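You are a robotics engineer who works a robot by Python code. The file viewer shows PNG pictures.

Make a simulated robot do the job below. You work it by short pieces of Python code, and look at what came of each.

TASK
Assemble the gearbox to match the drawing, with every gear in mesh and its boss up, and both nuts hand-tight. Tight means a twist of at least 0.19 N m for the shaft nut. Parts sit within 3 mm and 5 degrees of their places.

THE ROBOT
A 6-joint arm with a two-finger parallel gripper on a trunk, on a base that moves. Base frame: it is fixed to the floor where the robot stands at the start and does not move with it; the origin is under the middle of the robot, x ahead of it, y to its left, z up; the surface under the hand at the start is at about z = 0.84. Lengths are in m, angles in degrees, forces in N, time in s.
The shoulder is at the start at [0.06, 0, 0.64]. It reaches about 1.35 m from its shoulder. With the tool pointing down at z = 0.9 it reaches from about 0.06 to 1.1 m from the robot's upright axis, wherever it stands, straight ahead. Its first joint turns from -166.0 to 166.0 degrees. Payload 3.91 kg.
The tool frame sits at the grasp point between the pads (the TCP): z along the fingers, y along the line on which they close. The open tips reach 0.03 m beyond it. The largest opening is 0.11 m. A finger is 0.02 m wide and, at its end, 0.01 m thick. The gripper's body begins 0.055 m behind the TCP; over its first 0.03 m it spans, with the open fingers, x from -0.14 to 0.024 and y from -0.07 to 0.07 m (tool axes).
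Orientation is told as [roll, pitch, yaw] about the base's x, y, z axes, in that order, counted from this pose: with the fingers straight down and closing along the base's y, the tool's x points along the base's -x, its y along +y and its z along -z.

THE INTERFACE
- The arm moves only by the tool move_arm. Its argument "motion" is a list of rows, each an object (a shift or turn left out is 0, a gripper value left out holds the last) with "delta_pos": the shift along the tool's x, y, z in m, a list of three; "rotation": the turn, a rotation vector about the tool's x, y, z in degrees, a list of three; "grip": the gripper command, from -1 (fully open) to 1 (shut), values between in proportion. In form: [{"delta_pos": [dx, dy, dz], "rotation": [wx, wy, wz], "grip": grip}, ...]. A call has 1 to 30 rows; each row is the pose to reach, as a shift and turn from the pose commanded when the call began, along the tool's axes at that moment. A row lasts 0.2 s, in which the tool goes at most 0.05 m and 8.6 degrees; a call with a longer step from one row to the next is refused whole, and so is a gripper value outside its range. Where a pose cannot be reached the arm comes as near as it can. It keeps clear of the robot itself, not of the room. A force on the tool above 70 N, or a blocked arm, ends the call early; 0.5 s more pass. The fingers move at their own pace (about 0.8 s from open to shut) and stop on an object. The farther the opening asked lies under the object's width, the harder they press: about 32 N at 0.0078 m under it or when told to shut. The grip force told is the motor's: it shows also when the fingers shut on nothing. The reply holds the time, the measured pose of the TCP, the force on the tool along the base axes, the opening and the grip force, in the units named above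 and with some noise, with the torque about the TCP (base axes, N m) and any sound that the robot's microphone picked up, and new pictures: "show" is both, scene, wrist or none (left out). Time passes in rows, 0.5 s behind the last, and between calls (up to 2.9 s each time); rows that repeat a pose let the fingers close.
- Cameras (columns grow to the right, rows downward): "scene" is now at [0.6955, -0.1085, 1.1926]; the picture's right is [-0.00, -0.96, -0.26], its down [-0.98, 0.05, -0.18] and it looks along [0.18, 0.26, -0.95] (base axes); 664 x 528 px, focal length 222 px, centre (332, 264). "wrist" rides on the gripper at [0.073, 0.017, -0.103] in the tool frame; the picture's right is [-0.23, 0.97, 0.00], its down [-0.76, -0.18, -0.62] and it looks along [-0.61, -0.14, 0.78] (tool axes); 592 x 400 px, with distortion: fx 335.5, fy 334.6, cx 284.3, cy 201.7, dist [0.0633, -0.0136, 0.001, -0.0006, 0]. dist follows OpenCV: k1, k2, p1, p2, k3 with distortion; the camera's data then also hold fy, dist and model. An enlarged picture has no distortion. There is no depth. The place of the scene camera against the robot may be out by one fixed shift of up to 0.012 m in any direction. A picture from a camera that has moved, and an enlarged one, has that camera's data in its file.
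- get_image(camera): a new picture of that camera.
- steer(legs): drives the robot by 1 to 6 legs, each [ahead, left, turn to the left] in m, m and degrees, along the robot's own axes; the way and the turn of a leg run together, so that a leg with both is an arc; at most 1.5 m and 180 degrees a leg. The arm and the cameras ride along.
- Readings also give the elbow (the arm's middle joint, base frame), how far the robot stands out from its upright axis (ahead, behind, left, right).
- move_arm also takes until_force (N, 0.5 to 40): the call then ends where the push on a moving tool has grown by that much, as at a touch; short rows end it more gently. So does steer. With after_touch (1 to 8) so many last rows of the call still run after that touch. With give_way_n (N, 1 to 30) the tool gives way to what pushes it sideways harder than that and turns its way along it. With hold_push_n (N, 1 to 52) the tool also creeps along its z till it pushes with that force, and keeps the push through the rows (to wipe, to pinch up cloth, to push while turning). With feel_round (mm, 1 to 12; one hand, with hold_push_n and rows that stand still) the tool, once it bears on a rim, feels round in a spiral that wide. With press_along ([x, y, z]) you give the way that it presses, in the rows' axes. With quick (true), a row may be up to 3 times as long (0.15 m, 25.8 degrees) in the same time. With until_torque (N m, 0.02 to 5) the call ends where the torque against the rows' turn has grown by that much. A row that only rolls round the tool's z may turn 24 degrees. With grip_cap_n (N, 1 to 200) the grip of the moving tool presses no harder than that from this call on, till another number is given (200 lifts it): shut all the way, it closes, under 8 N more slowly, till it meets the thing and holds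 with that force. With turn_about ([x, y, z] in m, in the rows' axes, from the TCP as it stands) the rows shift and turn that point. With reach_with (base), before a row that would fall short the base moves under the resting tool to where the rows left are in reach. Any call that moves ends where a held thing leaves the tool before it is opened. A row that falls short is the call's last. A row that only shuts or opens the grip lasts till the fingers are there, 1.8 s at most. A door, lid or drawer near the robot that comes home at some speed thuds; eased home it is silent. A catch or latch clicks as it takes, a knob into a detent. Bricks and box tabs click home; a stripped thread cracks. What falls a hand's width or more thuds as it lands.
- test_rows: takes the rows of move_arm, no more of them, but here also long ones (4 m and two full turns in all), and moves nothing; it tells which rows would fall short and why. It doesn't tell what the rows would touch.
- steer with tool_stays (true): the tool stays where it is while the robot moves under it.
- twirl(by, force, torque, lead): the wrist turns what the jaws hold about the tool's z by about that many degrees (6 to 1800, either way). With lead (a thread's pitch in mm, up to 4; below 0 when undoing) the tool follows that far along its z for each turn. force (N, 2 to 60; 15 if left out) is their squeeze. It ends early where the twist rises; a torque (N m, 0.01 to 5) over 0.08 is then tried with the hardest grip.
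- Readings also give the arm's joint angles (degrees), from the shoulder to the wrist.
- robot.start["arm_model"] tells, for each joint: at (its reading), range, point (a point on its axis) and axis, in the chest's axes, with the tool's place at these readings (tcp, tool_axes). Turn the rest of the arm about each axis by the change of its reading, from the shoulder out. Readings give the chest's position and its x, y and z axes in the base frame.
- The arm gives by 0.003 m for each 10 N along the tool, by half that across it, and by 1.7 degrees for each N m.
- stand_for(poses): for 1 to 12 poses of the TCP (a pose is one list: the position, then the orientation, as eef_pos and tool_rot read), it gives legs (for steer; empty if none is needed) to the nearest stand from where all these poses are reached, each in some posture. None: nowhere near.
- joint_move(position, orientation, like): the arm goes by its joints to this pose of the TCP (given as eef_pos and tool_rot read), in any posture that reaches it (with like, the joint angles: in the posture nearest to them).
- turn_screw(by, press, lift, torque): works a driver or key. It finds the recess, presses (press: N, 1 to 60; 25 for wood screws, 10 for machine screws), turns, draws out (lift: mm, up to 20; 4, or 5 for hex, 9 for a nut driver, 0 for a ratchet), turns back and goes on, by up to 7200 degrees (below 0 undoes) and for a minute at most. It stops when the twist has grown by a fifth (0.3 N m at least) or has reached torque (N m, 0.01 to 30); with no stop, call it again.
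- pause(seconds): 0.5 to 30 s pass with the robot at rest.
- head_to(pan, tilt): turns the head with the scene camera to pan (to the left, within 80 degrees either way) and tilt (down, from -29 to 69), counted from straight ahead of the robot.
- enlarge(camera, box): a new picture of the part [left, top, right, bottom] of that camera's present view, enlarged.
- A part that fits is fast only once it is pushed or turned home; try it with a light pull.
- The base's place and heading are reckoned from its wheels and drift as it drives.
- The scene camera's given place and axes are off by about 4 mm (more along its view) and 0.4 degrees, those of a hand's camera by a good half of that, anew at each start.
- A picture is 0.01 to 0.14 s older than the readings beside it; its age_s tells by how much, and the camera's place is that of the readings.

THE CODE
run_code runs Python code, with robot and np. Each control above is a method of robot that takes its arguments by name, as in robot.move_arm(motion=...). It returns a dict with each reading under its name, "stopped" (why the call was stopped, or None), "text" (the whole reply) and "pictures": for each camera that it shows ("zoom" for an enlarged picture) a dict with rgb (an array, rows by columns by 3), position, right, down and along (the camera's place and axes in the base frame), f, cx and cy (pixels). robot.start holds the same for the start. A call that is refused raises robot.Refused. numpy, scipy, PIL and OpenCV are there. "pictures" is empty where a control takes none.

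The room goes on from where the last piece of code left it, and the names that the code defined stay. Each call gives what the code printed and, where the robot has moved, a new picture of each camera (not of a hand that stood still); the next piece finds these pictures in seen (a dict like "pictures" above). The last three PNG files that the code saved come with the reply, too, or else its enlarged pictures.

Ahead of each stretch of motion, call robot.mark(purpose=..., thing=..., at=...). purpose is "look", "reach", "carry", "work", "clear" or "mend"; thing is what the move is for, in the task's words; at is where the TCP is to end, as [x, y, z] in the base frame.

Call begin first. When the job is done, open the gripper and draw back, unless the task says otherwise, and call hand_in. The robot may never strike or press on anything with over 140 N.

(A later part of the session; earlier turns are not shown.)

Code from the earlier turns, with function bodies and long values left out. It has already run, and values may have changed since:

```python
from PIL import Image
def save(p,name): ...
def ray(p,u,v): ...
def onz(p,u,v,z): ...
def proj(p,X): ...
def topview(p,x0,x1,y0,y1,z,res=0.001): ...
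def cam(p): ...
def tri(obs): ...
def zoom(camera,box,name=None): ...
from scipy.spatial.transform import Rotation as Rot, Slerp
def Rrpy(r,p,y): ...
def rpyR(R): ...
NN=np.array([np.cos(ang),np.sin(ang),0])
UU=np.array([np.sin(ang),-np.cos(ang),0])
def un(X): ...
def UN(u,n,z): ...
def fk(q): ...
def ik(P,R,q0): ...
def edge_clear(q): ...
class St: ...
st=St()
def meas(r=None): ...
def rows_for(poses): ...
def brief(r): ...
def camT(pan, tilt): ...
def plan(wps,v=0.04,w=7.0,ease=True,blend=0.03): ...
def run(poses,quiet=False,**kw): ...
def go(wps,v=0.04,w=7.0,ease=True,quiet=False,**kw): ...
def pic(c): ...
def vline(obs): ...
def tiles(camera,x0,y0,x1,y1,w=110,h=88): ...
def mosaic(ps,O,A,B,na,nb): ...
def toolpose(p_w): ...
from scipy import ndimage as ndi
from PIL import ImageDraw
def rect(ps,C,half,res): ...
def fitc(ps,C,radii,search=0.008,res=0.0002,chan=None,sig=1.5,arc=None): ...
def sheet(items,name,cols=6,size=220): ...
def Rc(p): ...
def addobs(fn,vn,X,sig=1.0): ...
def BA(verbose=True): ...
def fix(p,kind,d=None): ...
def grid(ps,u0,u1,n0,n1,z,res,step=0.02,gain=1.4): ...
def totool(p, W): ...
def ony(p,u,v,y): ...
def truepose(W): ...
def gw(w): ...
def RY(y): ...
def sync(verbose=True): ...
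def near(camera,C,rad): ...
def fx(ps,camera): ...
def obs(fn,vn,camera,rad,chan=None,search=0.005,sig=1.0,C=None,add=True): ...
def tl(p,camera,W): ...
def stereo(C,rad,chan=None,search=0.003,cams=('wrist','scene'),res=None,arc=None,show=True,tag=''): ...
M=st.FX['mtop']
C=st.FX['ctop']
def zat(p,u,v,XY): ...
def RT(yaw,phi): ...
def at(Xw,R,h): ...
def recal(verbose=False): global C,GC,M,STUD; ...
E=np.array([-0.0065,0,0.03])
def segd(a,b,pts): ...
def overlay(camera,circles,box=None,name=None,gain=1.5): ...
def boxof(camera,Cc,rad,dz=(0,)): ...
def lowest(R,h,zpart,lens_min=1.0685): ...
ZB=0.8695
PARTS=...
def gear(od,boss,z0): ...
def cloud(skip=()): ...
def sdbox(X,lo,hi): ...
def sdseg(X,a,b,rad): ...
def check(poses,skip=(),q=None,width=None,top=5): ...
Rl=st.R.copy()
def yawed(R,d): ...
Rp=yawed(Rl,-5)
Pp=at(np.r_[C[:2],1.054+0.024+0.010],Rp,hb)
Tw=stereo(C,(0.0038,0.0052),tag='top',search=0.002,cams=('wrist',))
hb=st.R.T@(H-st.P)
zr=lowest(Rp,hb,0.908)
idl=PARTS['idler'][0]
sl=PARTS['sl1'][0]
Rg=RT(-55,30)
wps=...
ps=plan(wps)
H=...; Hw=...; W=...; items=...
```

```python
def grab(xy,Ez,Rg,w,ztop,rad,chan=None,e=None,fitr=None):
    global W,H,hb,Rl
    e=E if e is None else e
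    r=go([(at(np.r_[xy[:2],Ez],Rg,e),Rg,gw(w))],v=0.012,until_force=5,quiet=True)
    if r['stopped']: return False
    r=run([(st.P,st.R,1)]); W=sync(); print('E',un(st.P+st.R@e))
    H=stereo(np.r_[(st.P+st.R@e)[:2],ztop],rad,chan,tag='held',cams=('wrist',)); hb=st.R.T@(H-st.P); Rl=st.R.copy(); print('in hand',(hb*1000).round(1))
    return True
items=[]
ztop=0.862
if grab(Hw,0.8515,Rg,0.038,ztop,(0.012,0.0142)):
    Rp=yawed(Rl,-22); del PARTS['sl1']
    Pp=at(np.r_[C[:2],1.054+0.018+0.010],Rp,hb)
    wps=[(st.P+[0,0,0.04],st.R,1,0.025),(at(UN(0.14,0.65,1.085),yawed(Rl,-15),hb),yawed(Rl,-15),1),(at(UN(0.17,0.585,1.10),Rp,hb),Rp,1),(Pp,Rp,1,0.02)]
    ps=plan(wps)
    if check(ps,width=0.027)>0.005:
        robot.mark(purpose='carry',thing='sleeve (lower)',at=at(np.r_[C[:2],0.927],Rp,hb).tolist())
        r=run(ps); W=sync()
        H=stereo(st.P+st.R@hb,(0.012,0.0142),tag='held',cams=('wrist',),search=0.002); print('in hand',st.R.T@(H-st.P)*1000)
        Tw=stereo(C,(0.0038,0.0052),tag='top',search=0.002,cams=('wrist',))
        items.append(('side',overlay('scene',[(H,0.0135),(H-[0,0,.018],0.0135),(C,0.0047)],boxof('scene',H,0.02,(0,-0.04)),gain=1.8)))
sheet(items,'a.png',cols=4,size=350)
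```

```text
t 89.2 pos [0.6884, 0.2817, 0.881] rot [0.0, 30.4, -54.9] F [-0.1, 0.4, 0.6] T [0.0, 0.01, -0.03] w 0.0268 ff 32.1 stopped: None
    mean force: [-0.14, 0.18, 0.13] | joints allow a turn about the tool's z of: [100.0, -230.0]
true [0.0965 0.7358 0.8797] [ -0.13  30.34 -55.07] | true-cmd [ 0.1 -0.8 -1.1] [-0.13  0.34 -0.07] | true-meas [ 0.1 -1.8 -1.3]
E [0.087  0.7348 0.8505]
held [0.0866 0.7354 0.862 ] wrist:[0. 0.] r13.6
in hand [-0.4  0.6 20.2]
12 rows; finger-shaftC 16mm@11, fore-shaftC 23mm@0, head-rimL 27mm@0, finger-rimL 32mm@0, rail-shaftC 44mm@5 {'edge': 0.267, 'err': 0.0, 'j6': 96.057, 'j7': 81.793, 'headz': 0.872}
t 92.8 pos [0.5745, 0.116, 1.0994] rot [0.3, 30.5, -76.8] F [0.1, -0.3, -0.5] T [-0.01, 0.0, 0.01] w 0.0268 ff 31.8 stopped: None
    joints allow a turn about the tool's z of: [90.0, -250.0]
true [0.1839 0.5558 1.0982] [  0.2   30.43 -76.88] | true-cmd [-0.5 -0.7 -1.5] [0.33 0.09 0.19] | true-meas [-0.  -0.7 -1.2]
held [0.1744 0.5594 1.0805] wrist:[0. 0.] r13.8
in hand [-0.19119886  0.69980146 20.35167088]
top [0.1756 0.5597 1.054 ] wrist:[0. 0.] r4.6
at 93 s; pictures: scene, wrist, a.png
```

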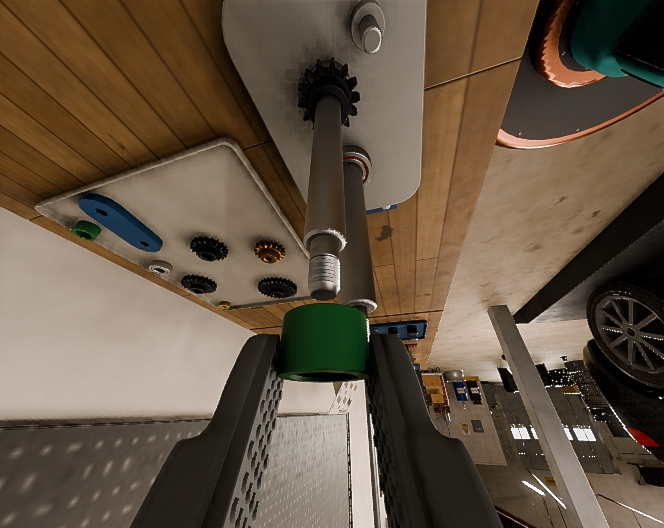

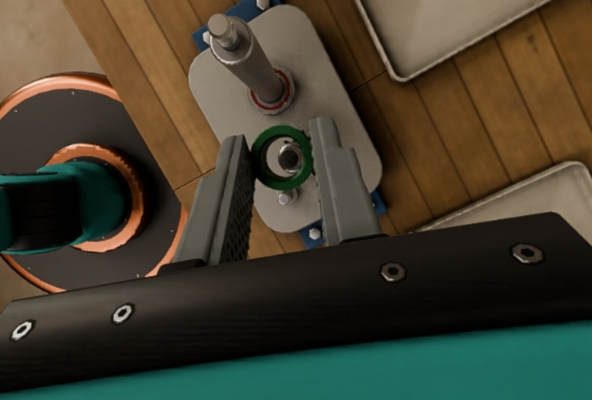

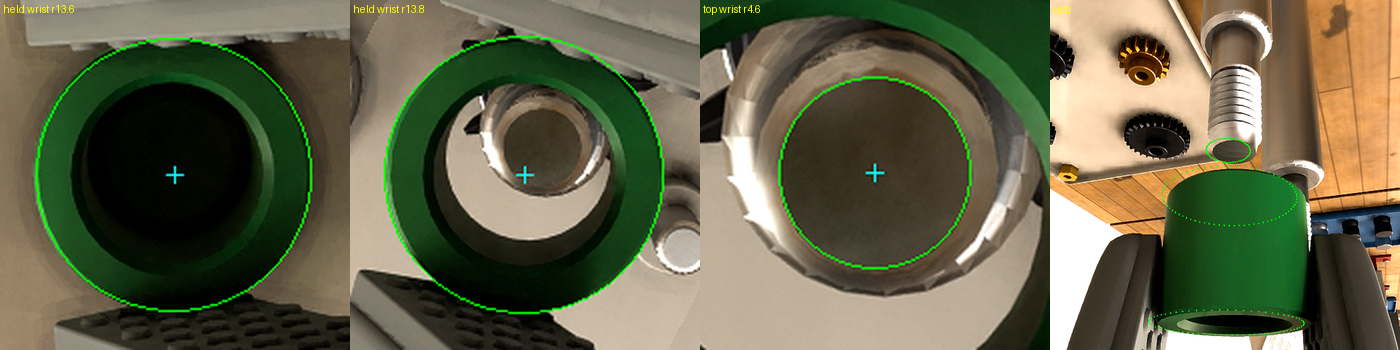

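```python
def slide(xy,ztop_seat,height,thing,wopen,until=10,lens_min=1.0685,R=None):
    global W,hb
    R=Rp if R is None else R
    zr=lowest(R,hb,ztop_seat+0.0005,lens_min); print('release top at',round(zr,4))
    r=go([(at(np.r_[xy[:2],1.050+height],R,hb),R,1),(at(np.r_[xy[:2],zr],R,hb),R,1)],v=0.02,ease=False,until_force=until)
    W=sync(); z=(st.P+st.R@hb)[2]; print('top z',round(z,4))
    if z<zr+0.004:
        robot.mark(purpose='clear',thing=thing,at=(st.P-st.R[:,2]*0.07).tolist())
        run([(st.P,st.R,gw(wopen))]); return True
    return False
hb=st.R.T@(H-st.P)
if slide(Tw,0.9255,0.018,'sleeve (lower)',0.039):
    PARTS['sl1']=(C,[(.0135,ZB+.038,ZB+.056)])
    save(pic('scene'),'b.png')
    Rg=RT(-52,33)
    wps=[(at(UN(0.226,0.547,0.975),Rp,E),Rp,gw(0.04)),(at(UN(0.212,0.62,0.99),RT(-72,30),E),RT(-72,30),gw(0.04)),(at(UN(0.08,0.71,0.97),RT(-58,32),E),RT(-58,32),gw(0.04)),(at(np.r_[idl[:2],0.915],Rg,E),Rg,gw(0.038)),(at(np.r_[idl[:2],0.885],Rg,E),Rg,gw(0.038),0.025)]
    ps=plan(wps); check([(at(np.r_[idl[:2],0.860],Rg,E),Rg,gw(0.04))],skip=('idler',))
    if check(ps)>0.005:
        robot.mark(purpose='reach',thing='idler',at=at(np.r_[idl[:2],0.861],Rg,E).tolist())
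        r=run(ps); W=sync(); items=[]
        H=stereo(np.r_[idl[:2],0.868],(0.0065,0.0145),tag='idler',search=0.004)
        Hw=stereo(H,(0.0065,0.0145),tag='idler',search=0.002,cams=('wrist',))
        sheet(items,'a.png',cols=4,size=300)
```

```text
release top at 0.9269
t 95.1 pos [0.5753, 0.1165, 1.0658] rot [-0.1, 30.2, -77.0] F [0.1, -0.3, 0.0] T [0.03, -0.02, 0.02] w 0.0268 ff 31.9 stopped: stopped in row 3: the force on the tool changed by as much as was asked; the commanded pose now lies on the row's line, as far along as the tool got
    joints allow a turn about the tool's z of: [90.0, -250.0] | stopped in row 3: the force on the tool changed by as much as was asked; the commanded pose now lies on the row's line, as far along as the tool got
true [0.1851 0.5558 1.0638] [-4.000e-02  3.027e+01 -7.697e+01] | true-cmd [ 1.2 -1.6 -2. ] [0.06 0.07 0.03] | true-meas [ 1.2 -1.6 -2. ]
top z 1.0462
at 95 s; pictures: scene, wrist
```

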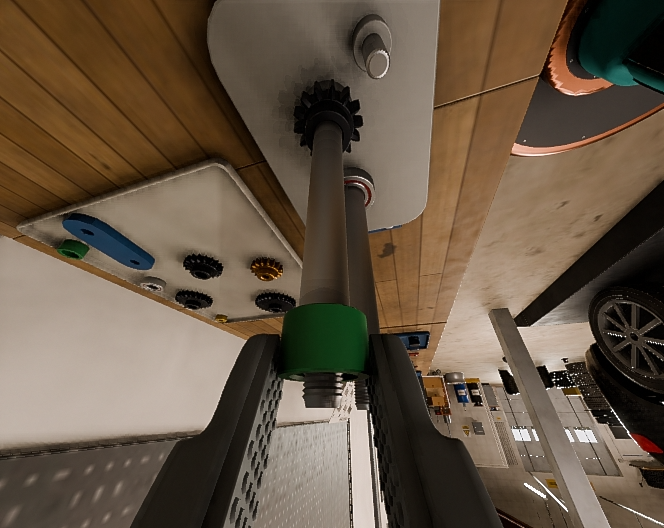

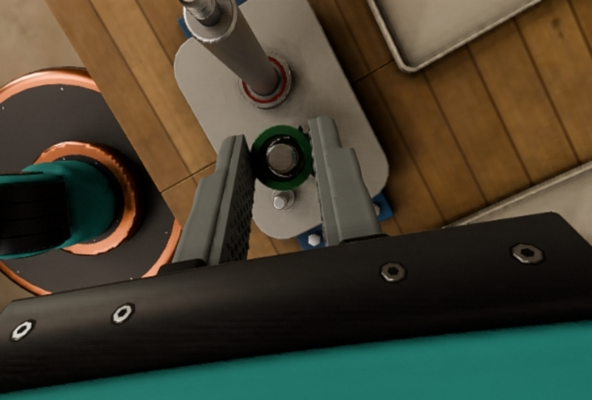

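```python
items=[]
H=stereo(st.P+st.R@hb,(0.012,0.0142),tag='held',cams=('wrist',),search=0.002); print('in hand',st.R.T@(H-st.P)*1000)
Tw=stereo(C,(0.0038,0.0052),tag='top',search=0.002,cams=('wrist',))
items.append(('side',overlay('scene',[(H,0.0135),(H-[0,0,.018],0.0135),(C,0.0047)],boxof('scene',H,0.02,(0.01,-0.03)),gain=1.8)))
sheet(items,'a.png',cols=3,size=450)
```

```text
held [0.1756 0.5592 1.0462] wrist:[0. 0.] r13.6
in hand [-0.18783464  0.57337174 20.35372244]
top [0.1746 0.5595 1.054 ] wrist:[0. 0.] r5.0
at 95 s; pictures: a.png
```

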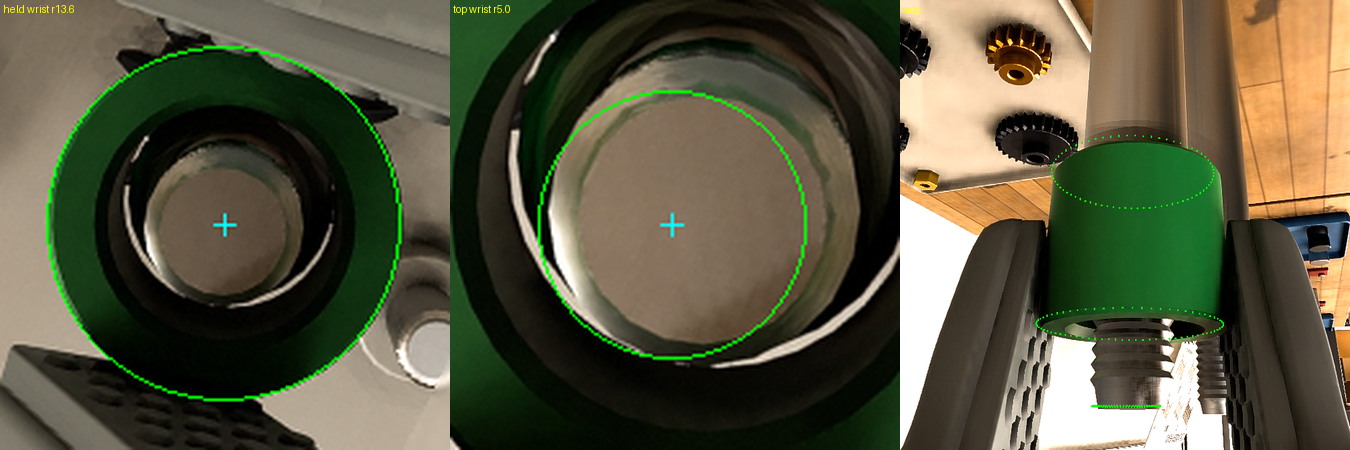

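```python
def slide(xy,ztop_seat,height,thing,wopen,until=12,lens_min=1.0685,R=None):
    global W,hb
    R=Rp if R is None else R
    zr=lowest(R,hb,ztop_seat+0.0005,lens_min); print('release top at',round(zr,4))
    wps=[(at(np.r_[xy[:2],zr],R,hb),R,1)]
    if (st.P+st.R@hb)[2]>1.052+height: wps=[(at(np.r_[xy[:2],1.050+height],R,hb),R,1)]+wps
    r=go(wps,v=0.02,ease=False,until_force=until)
    W=sync(); z=(st.P+st.R@hb)[2]; print('top z',round(z,4))
    if z<zr+0.004:
        robot.mark(purpose='clear',thing=thing,at=(st.P-st.R[:,2]*0.07).tolist())
        run([(st.P,st.R,gw(wopen))]); return True
    return False
hb=st.R.T@(H-st.P)
if slide(UN(0.1756,0.5596,0),0.9255,0.018,'sleeve (lower)',0.039,until=15):
    PARTS['sl1']=(C,[(.0135,ZB+.038,ZB+.056)])
    save(pic('scene'),'b.png')
    Rg=RT(-52,33)
    wps=[(at(UN(0.226,0.547,0.975),Rp,E),Rp,gw(0.04)),(at(UN(0.212,0.62,0.99),RT(-72,30),E),RT(-72,30),gw(0.04)),(at(UN(0.08,0.71,0.97),RT(-58,32),E),RT(-58,32),gw(0.04)),(at(np.r_[idl[:2],0.915],Rg,E),Rg,gw(0.038)),(at(np.r_[idl[:2],0.885],Rg,E),Rg,gw(0.038),0.025)]
    ps=plan(wps); check([(at(np.r_[idl[:2],0.860],Rg,E),Rg,gw(0.04))],skip=('idler',))
    if check(ps)>0.005:
        robot.mark(purpose='reach',thing='idler',at=at(np.r_[idl[:2],0.861],Rg,E).tolist())
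        r=run(ps); W=sync(); items=[]
        H=stereo(np.r_[idl[:2],0.868],(0.0065,0.0145),tag='idler',search=0.004)
        Hw=stereo(H,(0.0065,0.0145),tag='idler',search=0.002,cams=('wrist',))
        sheet(items,'a.png',cols=4,size=300)
```

```text
release top at 0.9269
t 100.4 pos [0.5759, 0.1162, 0.9459] rot [0.2, 30.2, -77.0] F [0.9, -2.2, 1.8] T [-0.08, -0.07, 0.01] w 0.0268 ff 32.1 stopped: None
    joints allow a turn about the tool's z of: [100.0, -240.0]
true [0.1838 0.5556 0.9457] [  0.08  30.1  -77.08] | true-cmd [-1.4 -0.6  1.1] [ 0.21 -0.24 -0.01] | true-meas [-0.6 -2.2 -0.2]
top z 0.928
t 101.0 pos [0.5763, 0.1171, 0.9465] rot [0.1, 30.2, -77.0] F [-1.1, -0.1, -0.3] T [-0.03, 0.03, 0.0] w 0.0388 ff 0.0 stopped: None
    mean force: [0.82, -0.56, 0.23] | joints allow a turn about the tool's z of: [100.0, -240.0]
1 rows; head-rimL 18mm@0, finger-rimL 26mm@0, fore-shaftM 26mm@0, rail-g59 56mm@0, body-g59 81mm@0 {'edge': 0.27, 'err': 0.0, 'j6': 79.813, 'j7': 67.954, 'headz': 0.869}
14 rows; finger-sl1 7mm@0, finger-shaftC 14mm@3, rail-shaftC 17mm@0, finger-idler 17mm@13, body-shaftC 20mm@0 {'edge': 0.273, 'err': 0.0, 'j6': 90.721, 'j7': 71.759, 'headz': 0.894}
t 105.0 pos [0.6305, 0.3831, 0.9144] rot [-0.2, 33.2, -52.1] F [0.6, 0.2, 0.9] T [0.03, 0.02, 0.0] w 0.0388 ff 0.0 stopped: None
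    joints allow a turn about the tool's z of: [100.0, -240.0]
true [-0.0193  0.736   0.9143] [ -0.31  33.03 -52.29] | true-cmd [ 2.  -0.6  0.6] [-0.31  0.03 -0.29] | true-meas [ 1.1 -1.5 -0.1]
idler [-0.0312  0.7335  0.8679] wrist:[-0.  0.] r6.5 scene:[-0. -0.] r7.3
idler [-0.0307  0.7336  0.8679] wrist:[0. 0.] r6.5
at 105 s; pictures: scene, wrist, b.png, a.png
```

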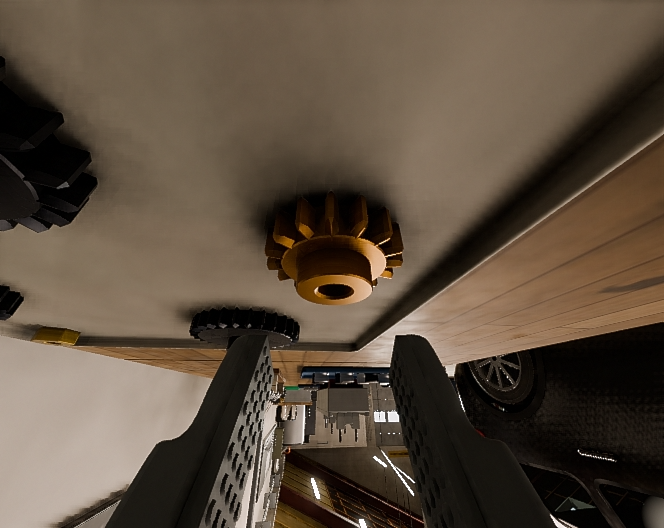

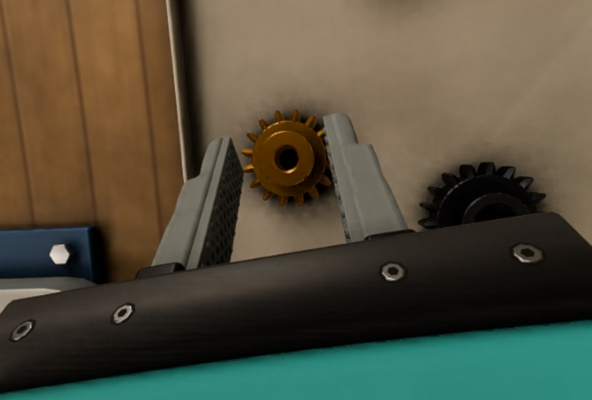

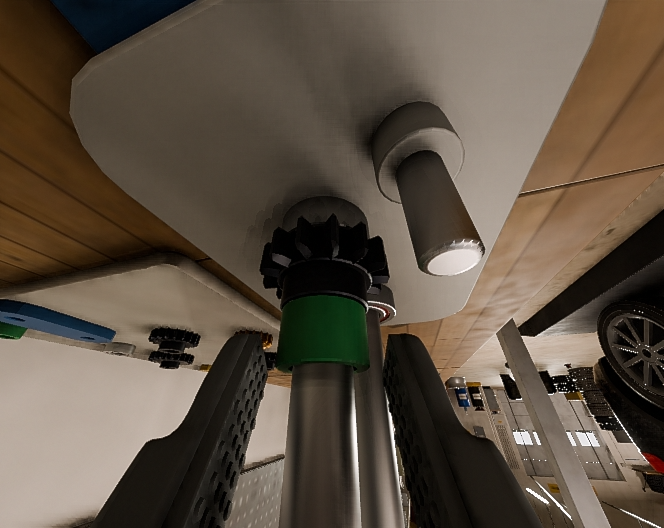

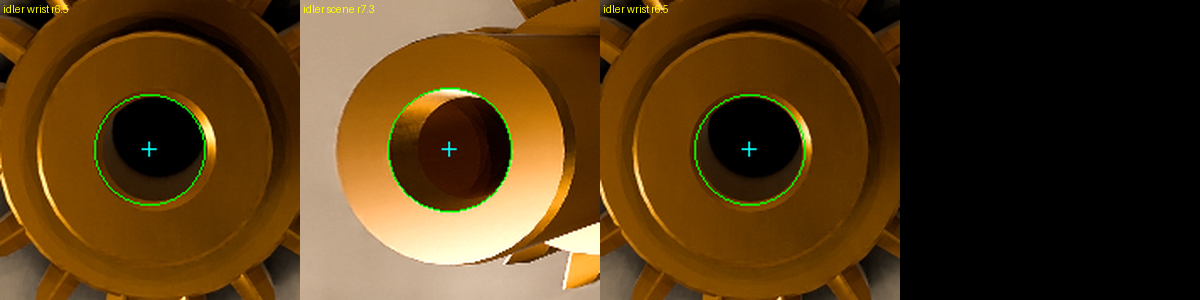

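```python
def phase(ps,Cc,N,r0,r1,arc=None,pol=1,tag='',gain=1.8):
    """tooth centre angle (deg, base frame) of a gear whose tooth tops lie at Cc's height"""
    res=0.00015; half=r1+0.006; im=rect(ps,Cc,half,res).astype(float); n=im.shape[0]; c0=(n-1)/2
    th=np.radians(np.arange(0,360,0.25) if arc is None else np.arange(arc[0],arc[1],0.25))   # bench angles, 0 = +u, 90 = +n
    rs=np.linspace(r0,r1,12)/res
    g=np.log(im.mean(2)+10) if pol in (1,-1) else (im[...,0]-im[...,2])/(im.sum(2)+20)
    v=ndi.map_coordinates(g,[c0-rs[:,None]*np.sin(th),c0+rs[:,None]*np.cos(th)],order=1).mean(0)
    k=int(360/N/0.25); v=v-ndi.uniform_filter1d(v,k,mode='wrap' if arc is None else 'nearest')
    z=(v*np.exp(1j*N*th)).mean()*(-1 if pol==-1 else 1); a=np.degrees(np.angle(z))/N
    vis=Image.fromarray(np.clip(im*gain,0,255).astype(np.uint8)); d=ImageDraw.Draw(vis)
    for j in range(N):
        t=np.radians(a+360*j/N); d.line([c0+(r0-.002)/res*np.cos(t),c0-(r0-.002)/res*np.sin(t),c0+(r1+.004)/res*np.cos(t),c0-(r1+.004)/res*np.sin(t)],fill=(0,255,0))
    items.append((f'{tag} {a:.1f}',vis)); print(tag,'phase',round(a,2),'amp',round(abs(z),3))
    return a
def mesh_turn(cA,NA,a,cB,NB,b):
    """turn (deg, ccw) that gear B needs to mesh with A"""
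    d=np.array(cB)-np.array(cA); th=np.degrees(np.arctan2(d@NN,d@UU))
    f=((a-th)*NA/360+(b-th-180)*NB/360)
    return ((0.5-f+0.5)%1-0.5)*360/NB
items=[]; ztop=0.868
if grab(UN(-0.0306,0.7335,0),0.8610,Rg,0.038,ztop,(0.012,0.0142)):
    Rp=yawed(Rl,-60); del PARTS['idler']; SD=UN(0.2028,0.5238,0.912)
    Pp=at(np.r_[SD[:2],0.912+0.024+0.010],Rp,hb)
    wps=[(st.P+[0,0,0.04],st.R,1,0.025),(at(UN(0.09,0.69,0.975),yawed(Rl,-12),hb),yawed(Rl,-12),1),(at(UN(0.215,0.625,0.985),yawed(Rl,-30),hb),yawed(Rl,-30),1),(at(UN(0.235,0.55,0.975),yawed(Rl,-48),hb),yawed(Rl,-48),1),(at(np.r_[SD[:2],0.96],Rp,hb),Rp,1,0.03),(Pp,Rp,1,0.02)]
    ps=plan(wps); print('gear to shaft',min(np.linalg.norm((P+R@hb-s_)[:2]) for P,R,g in ps for s_ in (C,M)))
    if check(ps,width=0.027)>0.005:
        robot.mark(purpose='carry',thing='idler',at=at(np.r_[SD[:2],0.908],Rp,hb).tolist())
        r=run(ps); W=sync()
        H=stereo(st.P+st.R@hb,(0.012,0.0142),tag='held',cams=('wrist',),search=0.002); print('in hand',st.R.T@(H-st.P)*1000)
        items.append(('side',overlay('scene',[(H,0.0135),(H-[0,0,.01],0.0265),(H-[0,0,.024],0.0265),(SD,0.0047)],boxof('scene',H,0.028,(0,-0.05)),gain=1.8)))
        pw=fx(near('wrist',H-[0,0,0.03],0.06),'wrist')
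        items.append(('w',rect(pw,np.r_[SD[:2],0.912],0.012,0.0001)))
        items.append(('47',rect(pw,np.r_[C[:2],ZB+0.028],0.03,0.00015)))
sheet(items,'a.png',cols=3,size=450)
```

```text
t 107.1 pos [0.6303, 0.3838, 0.8905] rot [0.2, 33.2, -51.9] F [0.7, 0.5, 0.9] T [0.0, 0.06, -0.01] w 0.0273 ff 31.6 stopped: None
    mean force: [-0.05, 0.24, 0.49] | joints allow a turn about the tool's z of: [100.0, -240.0]
true [-0.0216  0.7366  0.8912] [-1.000e-02  3.308e+01 -5.198e+01] | true-cmd [-1.7  1.6  1.5] [-0.01  0.08  0.02] | true-meas [-0.5 -1.   0.7]
E [-0.0324  0.7351  0.8625]
held [-0.0324  0.7355  0.868 ] wrist:[0. 0.] r14.0
in hand [-3.5  0.4 25.4]
gear to shaft 0.045535917829413686
16 rows; rail-shaftC 10mm@8, finger-shaftC 21mm@11, head-rimL 27mm@0, head-shaftC 29mm@7, fore-shaftM 32mm@0 {'edge': 0.271, 'err': 0.0, 'j6': 87.48, 'j7': 97.904, 'headz': 0.879}
t 111.5 pos [0.5517, 0.0744, 0.9675] rot [0.2, 33.4, -111.8] F [0.1, 0.2, -2.9] T [-0.02, 0.03, 0.02] w 0.0273 ff 31.9 stopped: None
    joints allow a turn about the tool's z of: [70.0, -270.0]
true [0.21   0.5153 0.9674] [-9.0000e-02  3.3260e+01 -1.1185e+02] | true-cmd [ 0.8  0.3 -1.8] [-0.09  0.18  0.13] | true-meas [ 1.3 -0.8 -0.1]
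held [0.2035 0.5242 0.9442] wrist:[0. 0.] r14.0
in hand [-3.51442605  0.49896201 25.4108273 ]
at 111 s; pictures: scene, wrist, a.png
```

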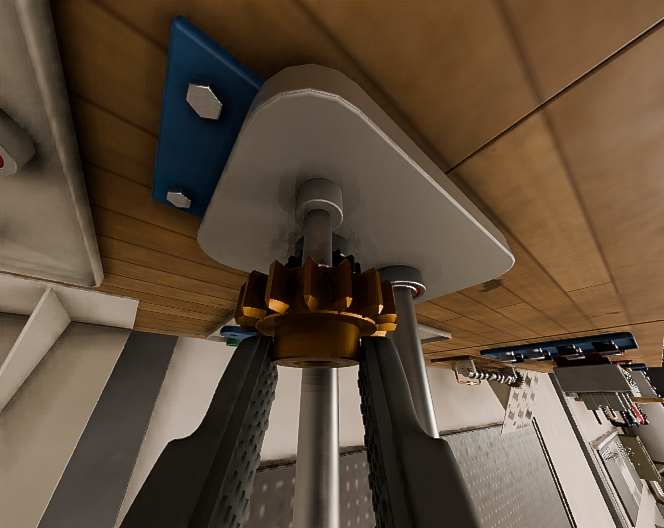

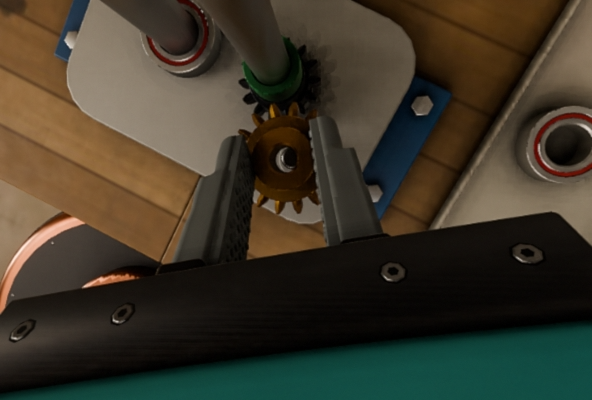

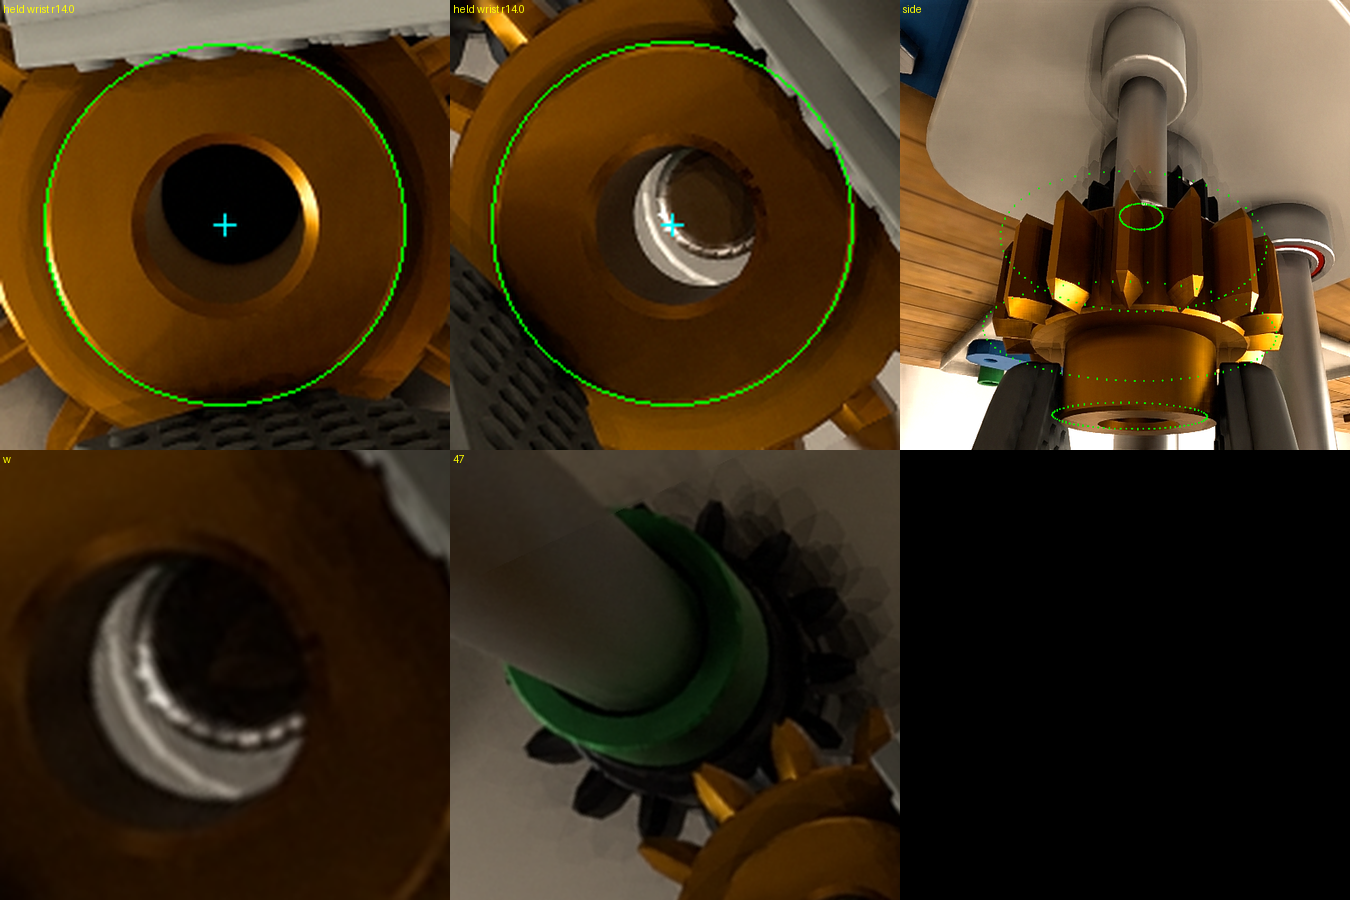

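```python
items=[]; hb=st.R.T@(H-st.P)
Tw=stereo(UN(0.2036,0.5248,0.912),(0.0042,0.0052),tag='stud',search=0.0012,cams=('wrist',),arc={'wrist':(150,300)})
a47=phase(pw,np.r_[C[:2],ZB+0.024],14,0.0185,0.022,arc=(-25,85),pol=-1,tag='47')
a47b=phase(pw,np.r_[C[:2],ZB+0.024],14,0.0185,0.022,arc=(195,275),pol=-1,tag='47')
ph=fx(near('wrist',H,0.032),'wrist')
ai=phase(ph,H-[0,0,0.012],16,0.0215,0.025,arc=(85,185),pol=0,tag='idler')
ai2=phase(ph,H-[0,0,0.012],16,0.0215,0.025,arc=(265,355),pol=0,tag='idler')
print(mesh_turn(C,14,a47,Tw,16,ai),mesh_turn(C,14,a47b,Tw,16,ai2))
sheet(items,'a.png',cols=3,size=450)
```

```text
stud [0.2037 0.5254 0.912 ] wrist:[0. 0.] r4.8
47 phase 2.95 amp 0.187
47 phase 2.82 amp 0.398
idler phase -3.89 amp 0.128
idler phase -3.9 amp 0.118
8.490585638539967 8.619111119928608
at 111 s; pictures: a.png
```

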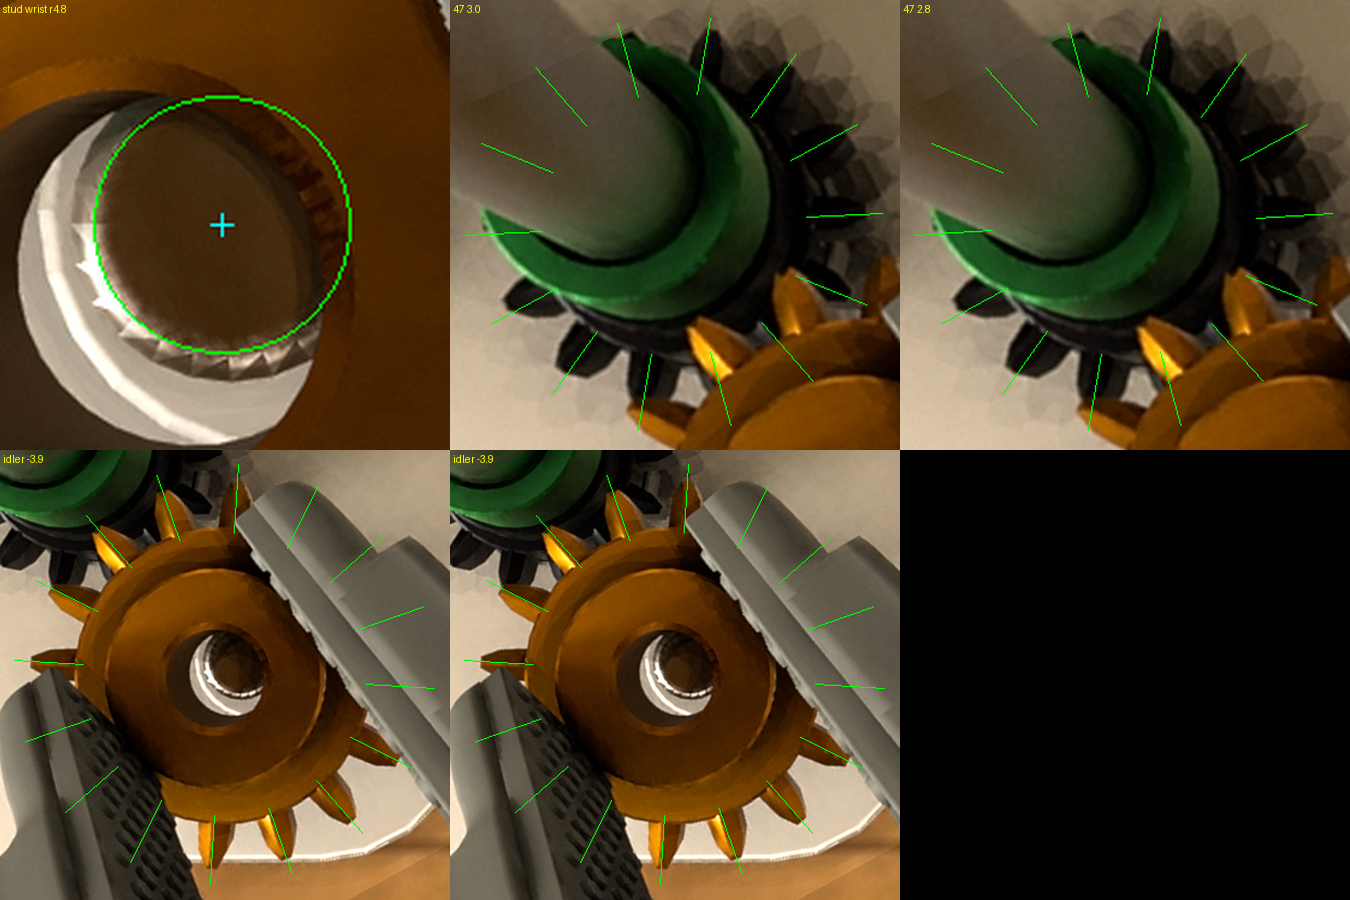

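```python
Rp=yawed(Rp,8.5); xy=UN(0.2037,0.5251,0)[:2]
wps=[(at(np.r_[xy,0.938],Rp,hb),Rp,1,0.004),(at(np.r_[xy,0.9078],Rp,hb),Rp,1,0.006)]
ps=plan(wps,ease=False); check(ps,width=0.027)
r=run(ps,until_force=10); W=sync(); print('top z',(st.P+st.R@hb)[2])
save(zoom('wrist',boxof('wrist',np.r_[(C[:2]+xy)/2,0.897],0.045)),'a.png')
```

```text
7 rows; finger-stud 7mm@6, cam-shaftC 18mm@6, head-rimR 56mm@6, rail-shaftC 57mm@6, body-shaftC 60mm@5 {'edge': 0.355, 'err': 0.0, 'j6': 72.345, 'j7': 92.426, 'headz': 0.911}
t 113.5 pos [0.5542, 0.0737, 0.9309] rot [-0.1, 33.2, -103.5] F [-0.1, 1.6, -2.5] T [0.0, 0.01, -0.01] w 0.0273 ff 31.8 stopped: None
    joints allow a turn about the tool's z of: [80.0, -260.0]
true [0.211  0.5172 0.9301] [  -0.3    33.15 -103.61] | true-cmd [-0.3 -0.1 -0.9] [-0.29  0.06 -0.13] | true-meas [ 0.5 -0.8 -0.8]
top z 0.9068801206334819
at 113 s; pictures: scene, wrist, a.png
```

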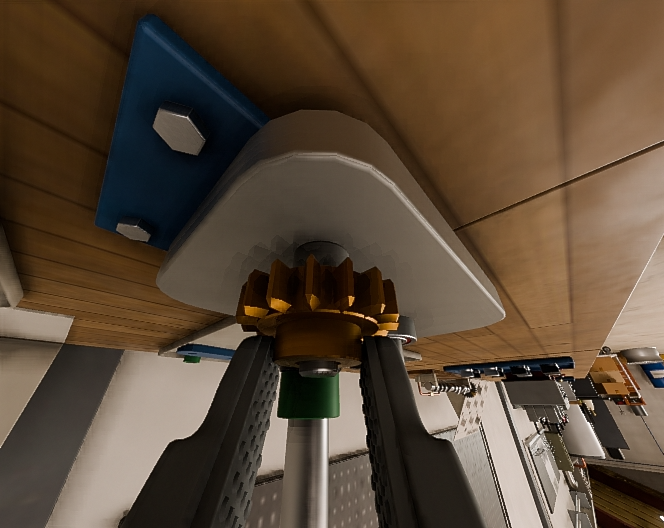

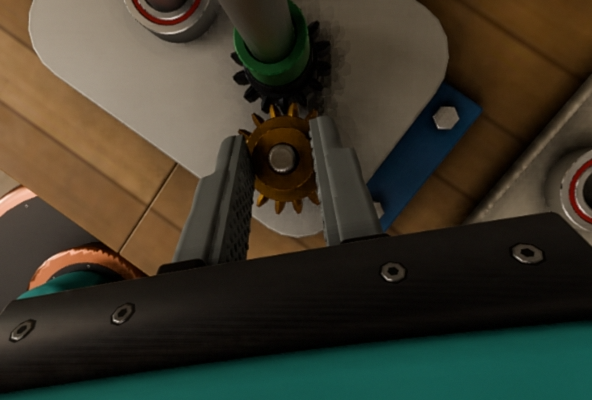

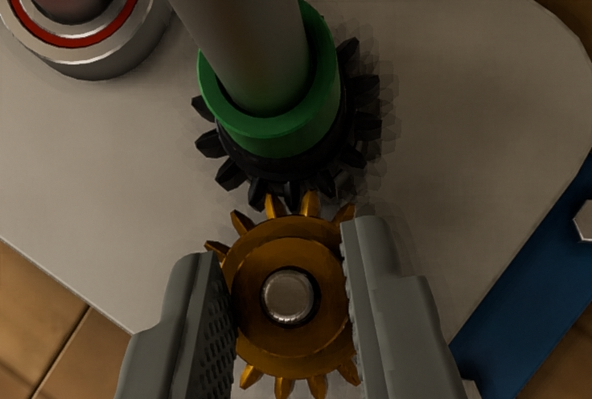

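```python
robot.mark(purpose='clear',thing='idler',at=(st.P-st.R[:,2]*0.05).tolist())
r=run([(st.P,st.R,gw(0.039))]); PARTS['idler']=(SD,gear(.053,.027,ZB+.014))
save(zoom('scene',[220,230,420,430]),'b.png')
c=PARTS['g107'][0]; Rg=RT(-150,33)
for yaw in (-150,-160,-170): check([(at(np.r_[M[:2],0.915],RT(yaw,33),E),RT(yaw,33),gw(0.051))])
check([(at(np.r_[c[:2],0.860],Rg,E),Rg,gw(0.05))],skip=('g107',))
wps=[(st.P-st.R[:,2]*0.04,st.R,gw(0.04)),(at(UN(0.33,0.52,0.945),RT(-125,33),E),RT(-125,33),gw(0.046)),(at(np.r_[c[:2],0.91],Rg,E),Rg,gw(0.05)),(at(np.r_[c[:2],0.885],Rg,E),Rg,gw(0.05),0.025)]
ps=plan(wps)
if check(ps)>0.005:
    robot.mark(purpose='reach',thing='107 mm gear',at=at(np.r_[c[:2],0.860],Rg,E).tolist())
    r=run(ps); W=sync(); items=[]
    H=stereo(np.r_[c[:2],0.867],(0.0135,0.0205),tag='g107',search=0.003)
    Hw=stereo(H,(0.0135,0.0205),tag='g107',search=0.002,cams=('wrist',))
    sheet(items,'a.png',cols=4,size=300)
```

```text
t 114.0 pos [0.5542, 0.0738, 0.931] rot [-0.1, 33.2, -103.5] F [0.0, -0.2, 0.2] T [-0.01, 0.02, 0.05] w 0.0393 ff 0.0 stopped: None
    mean force: [0.0, 0.32, -0.62] | joints allow a turn about the tool's z of: [80.0, -260.0]
1 rows; rail-shaftM 8mm@0, cam-shaftM 12mm@0, finger-shaftM 13mm@0, body-shaftM 13mm@0, wrist-shaftM 33mm@0 {'edge': 0.367, 'err': 0.0, 'j6': 42.458, 'j7': 163.965, 'headz': 0.924}
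1 rows; rail-shaftM 9mm@0, cam-shaftM 12mm@0, finger-shaftM 13mm@0, body-shaftM 13mm@0, wrist-shaftM 33mm@0 {'edge': 0.368, 'err': 0.087, 'j6': 41.361, 'j7': 172.0, 'headz': 0.924}
1 rows; rail-shaftM 8mm@0, cam-shaftM 12mm@0, body-shaftM 13mm@0, finger-shaftM 13mm@0, wrist-shaftM 33mm@0 {'edge': 0.368, 'err': 0.239, 'j6': 40.014, 'j7': 172.0, 'headz': 0.924}
1 rows; head-rimR 18mm@0, finger-nut1 64mm@0, rail-rimR 71mm@0, body-rimR 83mm@0, wrist-rimR 103mm@0 {'edge': 0.33, 'err': 0.0, 'j6': 49.059, 'j7': 112.627, 'headz': 0.869}
11 rows; finger-idler 7mm@0, finger-g107 17mm@10, cam-shaftC 25mm@0, head-rimR 41mm@10, rail-shaftC 63mm@0 {'edge': 0.332, 'err': 0.0, 'j6': 74.186, 'j7': 115.672, 'headz': 0.894}
t 116.6 pos [0.7036, -0.1351, 0.916] rot [0.3, 33.0, -150.1] F [-0.8, -0.8, -0.1] T [0.01, 0.0, 0.01] w 0.0501 ff 0.1 stopped: None
    joints allow a turn about the tool's z of: [50.0, -280.0]
true [0.4653 0.5436 0.9168] [   0.17   32.97 -150.15] | true-cmd [0.4 0.7 3.1] [ 0.17 -0.03 -0.15] | true-meas [-0.6 -0.7  0.8]
g107 [0.4643 0.5538 0.867 ] wrist:[ 0. -0.] r20.1 scene:[-0. -0.] r13.9
g107 [0.4644 0.5538 0.867 ] wrist:[0. 0.] r20.1
at 117 s; pictures: scene, wrist, b.png, a.png
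```

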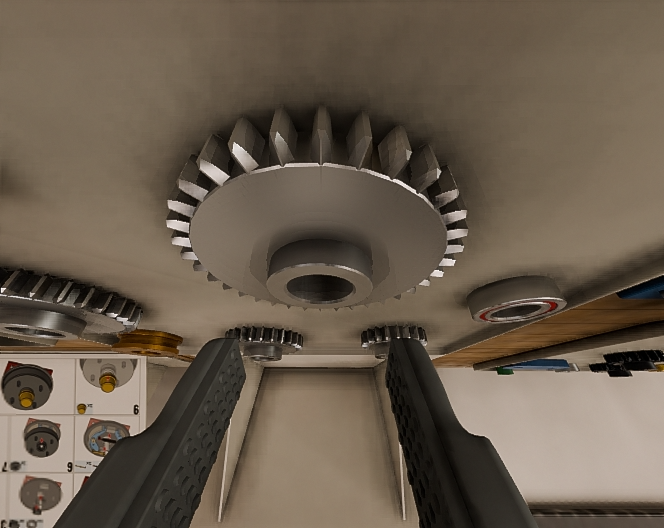

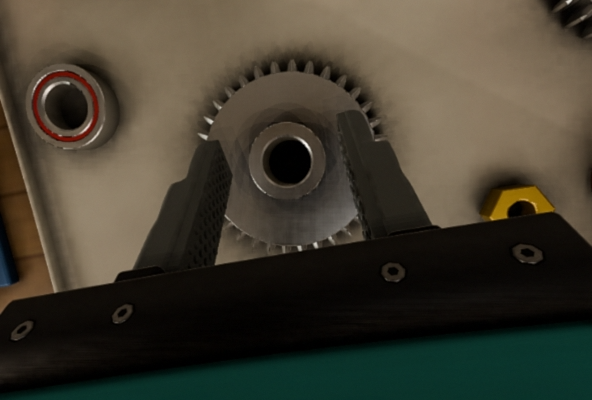

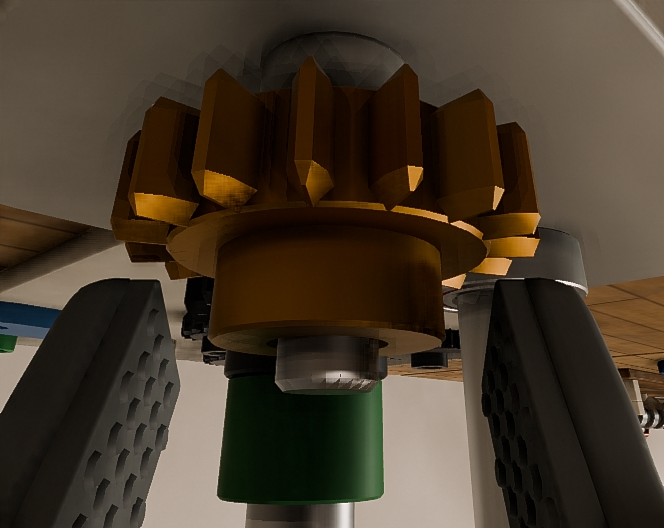

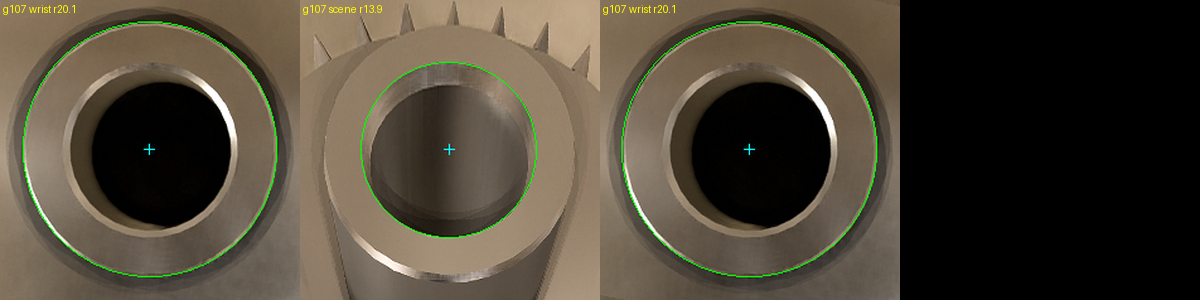

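```python
def grab(xy,Ez,Rg,w,ztop,rad,chan=None,e=None):
    global W,H,hb,Rl
    e=E if e is None else e
    Pt=at(np.r_[xy[:2],Ez],Rg,e)
    r=go([(Pt,Rg,gw(w))],v=0.012,until_force=5,quiet=True)
    if r['stopped'] and np.linalg.norm(np.array(r['eef_pos'])-Pt)>0.005: return False
    r=run([(st.P,st.R,1)]); W=sync(); print('E',un(st.P+st.R@e))
    H=stereo(np.r_[(st.P+st.R@e)[:2],ztop],rad,chan,tag='held',cams=('wrist',)); hb=st.R.T@(H-st.P); Rl=st.R.copy(); print('in hand',(hb*1000).round(1))
    return True
items=[]; ztop=0.867
if grab(Hw,0.8585,Rg,0.05,ztop,(0.0135,0.0205)):
    Rp=Rl.copy(); del PARTS['g107']
    robot.mark(purpose='carry',thing='107 mm gear',at=at(np.r_[M[:2],0.922],Rp,hb).tolist())
    r=go([(st.P+[0,0,0.025],st.R,1)],v=0.012); W=sync()
    H=stereo(st.P+st.R@hb,(0.0135,0.0205),tag='held',cams=('wrist',),search=0.002); print('in hand',st.R.T@(H-st.P)*1000)
    items.append(('side',overlay('scene',[(H,0.02),(H-[0,0,.01],0.047),(H-[0,0,.024],0.0535)],boxof('scene',H,0.055,(0,-0.03)),gain=1.6)))
sheet(items,'a.png',cols=3,size=500)
```

```text
t 118.8 pos [0.7021, -0.1344, 0.8888] rot [0.1, 32.9, -149.6] F [-0.2, 0.3, 1.3] T [0.01, 0.01, 0.02] w 0.0499 ff 0.0 stopped: stopped in row 4: the force on the tool changed by as much as was asked; the commanded pose now lies on the row's line, as far along as the tool got
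    joints allow a turn about the tool's z of: [60.0, -280.0] | stopped in row 4: the force on the tool changed by as much as was asked; the commanded pose now lies on the row's line, as far along as the tool got
t 119.8 pos [0.7022, -0.1343, 0.8888] rot [0.1, 33.2, -149.5] F [0.5, 0.6, 0.9] T [-0.08, -0.05, -0.1] w 0.0395 ff 32.3 stopped: None
    mean force: [-0.12, 0.82, 1.44] | joints allow a turn about the tool's z of: [60.0, -280.0]
true [0.4644 0.5423 0.8882] [-6.0000e-02  3.3130e+01 -1.4966e+02] | true-cmd [-0.2 -1.  -0.6] [-0.16  0.23 -0.06] | true-meas [-0.2 -1.1 -0.6]
E [0.4643 0.5533 0.8595]
held [0.4648 0.5533 0.867 ] wrist:[0. 0.] r20.1
in hand [-2.4  0.5 23.8]
t 121.1 pos [0.7021, -0.1342, 0.9129] rot [-0.1, 33.1, -149.8] F [1.1, -0.3, -7.8] T [-0.02, 0.11, -0.01] w 0.0395 ff 32.0 stopped: None
    joints allow a turn about the tool's z of: [50.0, -280.0]
true [0.4633 0.5426 0.9128] [  -0.27   33.07 -149.81] | true-cmd [-1.1  0.3 -0.4] [-0.22 -0.06 -0.15] | true-meas [-1.1 -0.8 -0.1]
held [0.4636 0.5536 0.8915] wrist:[0. 0.] r20.1
in hand [-2.39548429  0.51421682 23.77300136]
at 121 s; pictures: scene, wrist, a.png
```

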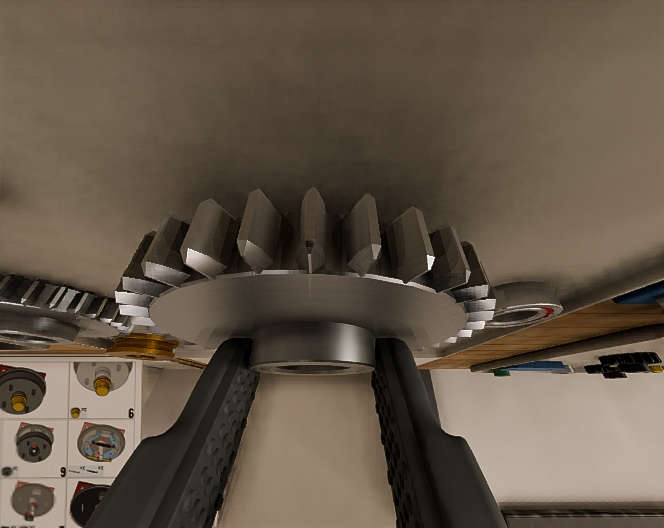

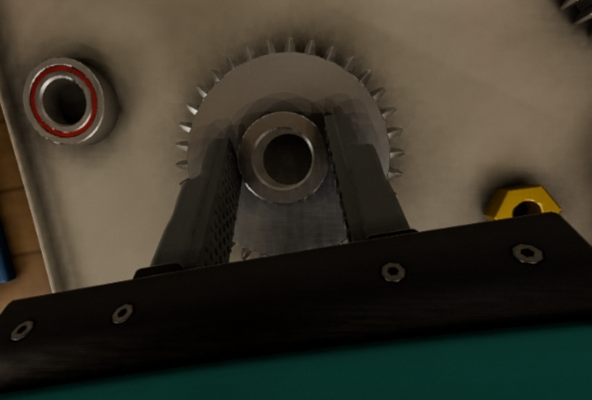

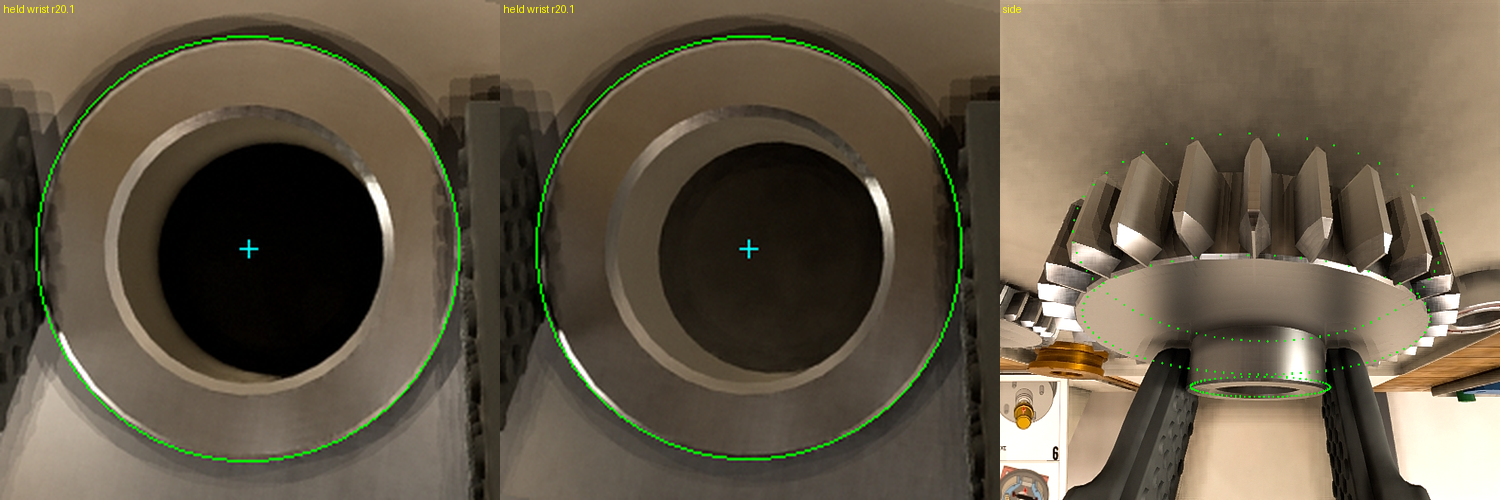

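```python
Pp=at(np.r_[M[:2],1.054+0.024+0.010],Rp,hb)
wps=[(at(UN(0.36,0.555,1.03),Rp,hb),Rp,1),(at(UN(0.27,0.557,1.10),Rp,hb),Rp,1),(at(UN(0.125,0.559,1.10),Rp,hb),Rp,1),(Pp,Rp,1,0.02)]
ps=plan(wps,v=0.032); check(ps,width=0.04)
r=run(ps); W=sync(); items=[]
H=stereo(st.P+st.R@hb,(0.0135,0.0205),tag='held',cams=('wrist',),search=0.002); print('in hand',st.R.T@(H-st.P)*1000)
Tw=stereo(M,(0.0042,0.0050),tag='top',search=0.002,cams=('wrist',))
items.append(('side',overlay('scene',[(H,0.02),(H-[0,0,.01],0.047),(H-[0,0,.024],0.0535)],boxof('scene',H,0.055,(0,-0.03)),gain=1.6)))
ph=fx(near('wrist',H,0.06),'wrist'); b=phase(ph,H-[0,0,0.0115],34,0.049,0.052,arc=(5,175),pol=1,tag='107')
p47=fx(near('scene',np.r_[C[:2],0.897],0.035),'scene'); a47=phase(p47,np.r_[C[:2],ZB+0.026],14,0.0185,0.022,arc=(160,280),pol=-1,tag='47',gain=3)
print(mesh_turn(C,14,a47,M,34,b),mesh_turn(C,14,2.9,M,34,b))
sheet(items,'a.png',cols=3,size=480)
```

```text
17 rows; finger-shaftM 28mm@16, finger-shaftC 36mm@13, head-rimR 47mm@0, finger-B2 79mm@0, head-shaftM 97mm@16 {'edge': 0.334, 'err': 0.0, 'j6': 64.433, 'j7': 166.546, 'headz': 0.901}
t 125.0 pos [0.5281, 0.1826, 1.1077] rot [0.6, 33.1, -149.5] F [0.0, -0.1, -7.0] T [-0.06, 0.05, -0.01] w 0.0395 ff 32.0 stopped: None
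    joints allow a turn about the tool's z of: [0.0, -340.0]
true [0.101  0.547  1.1085] [   0.43   33.15 -149.49] | true-cmd [-1.3 -1.3 -0.7] [0.49 0.02 0.17] | true-meas [-2.  -2.2  0.8]
held [0.1016 0.558  1.0873] wrist:[0. 0.] r20.1
in hand [-2.36270754  0.57461361 23.79486257]
top [0.1025 0.558  1.0536] wrist:[0. 0.] r4.9
107 phase 3.83 amp 0.069
47 phase -9.41 amp 0.115
-4.595671665330238 0.9256721433221002
at 125 s; pictures: scene, wrist, a.png
```

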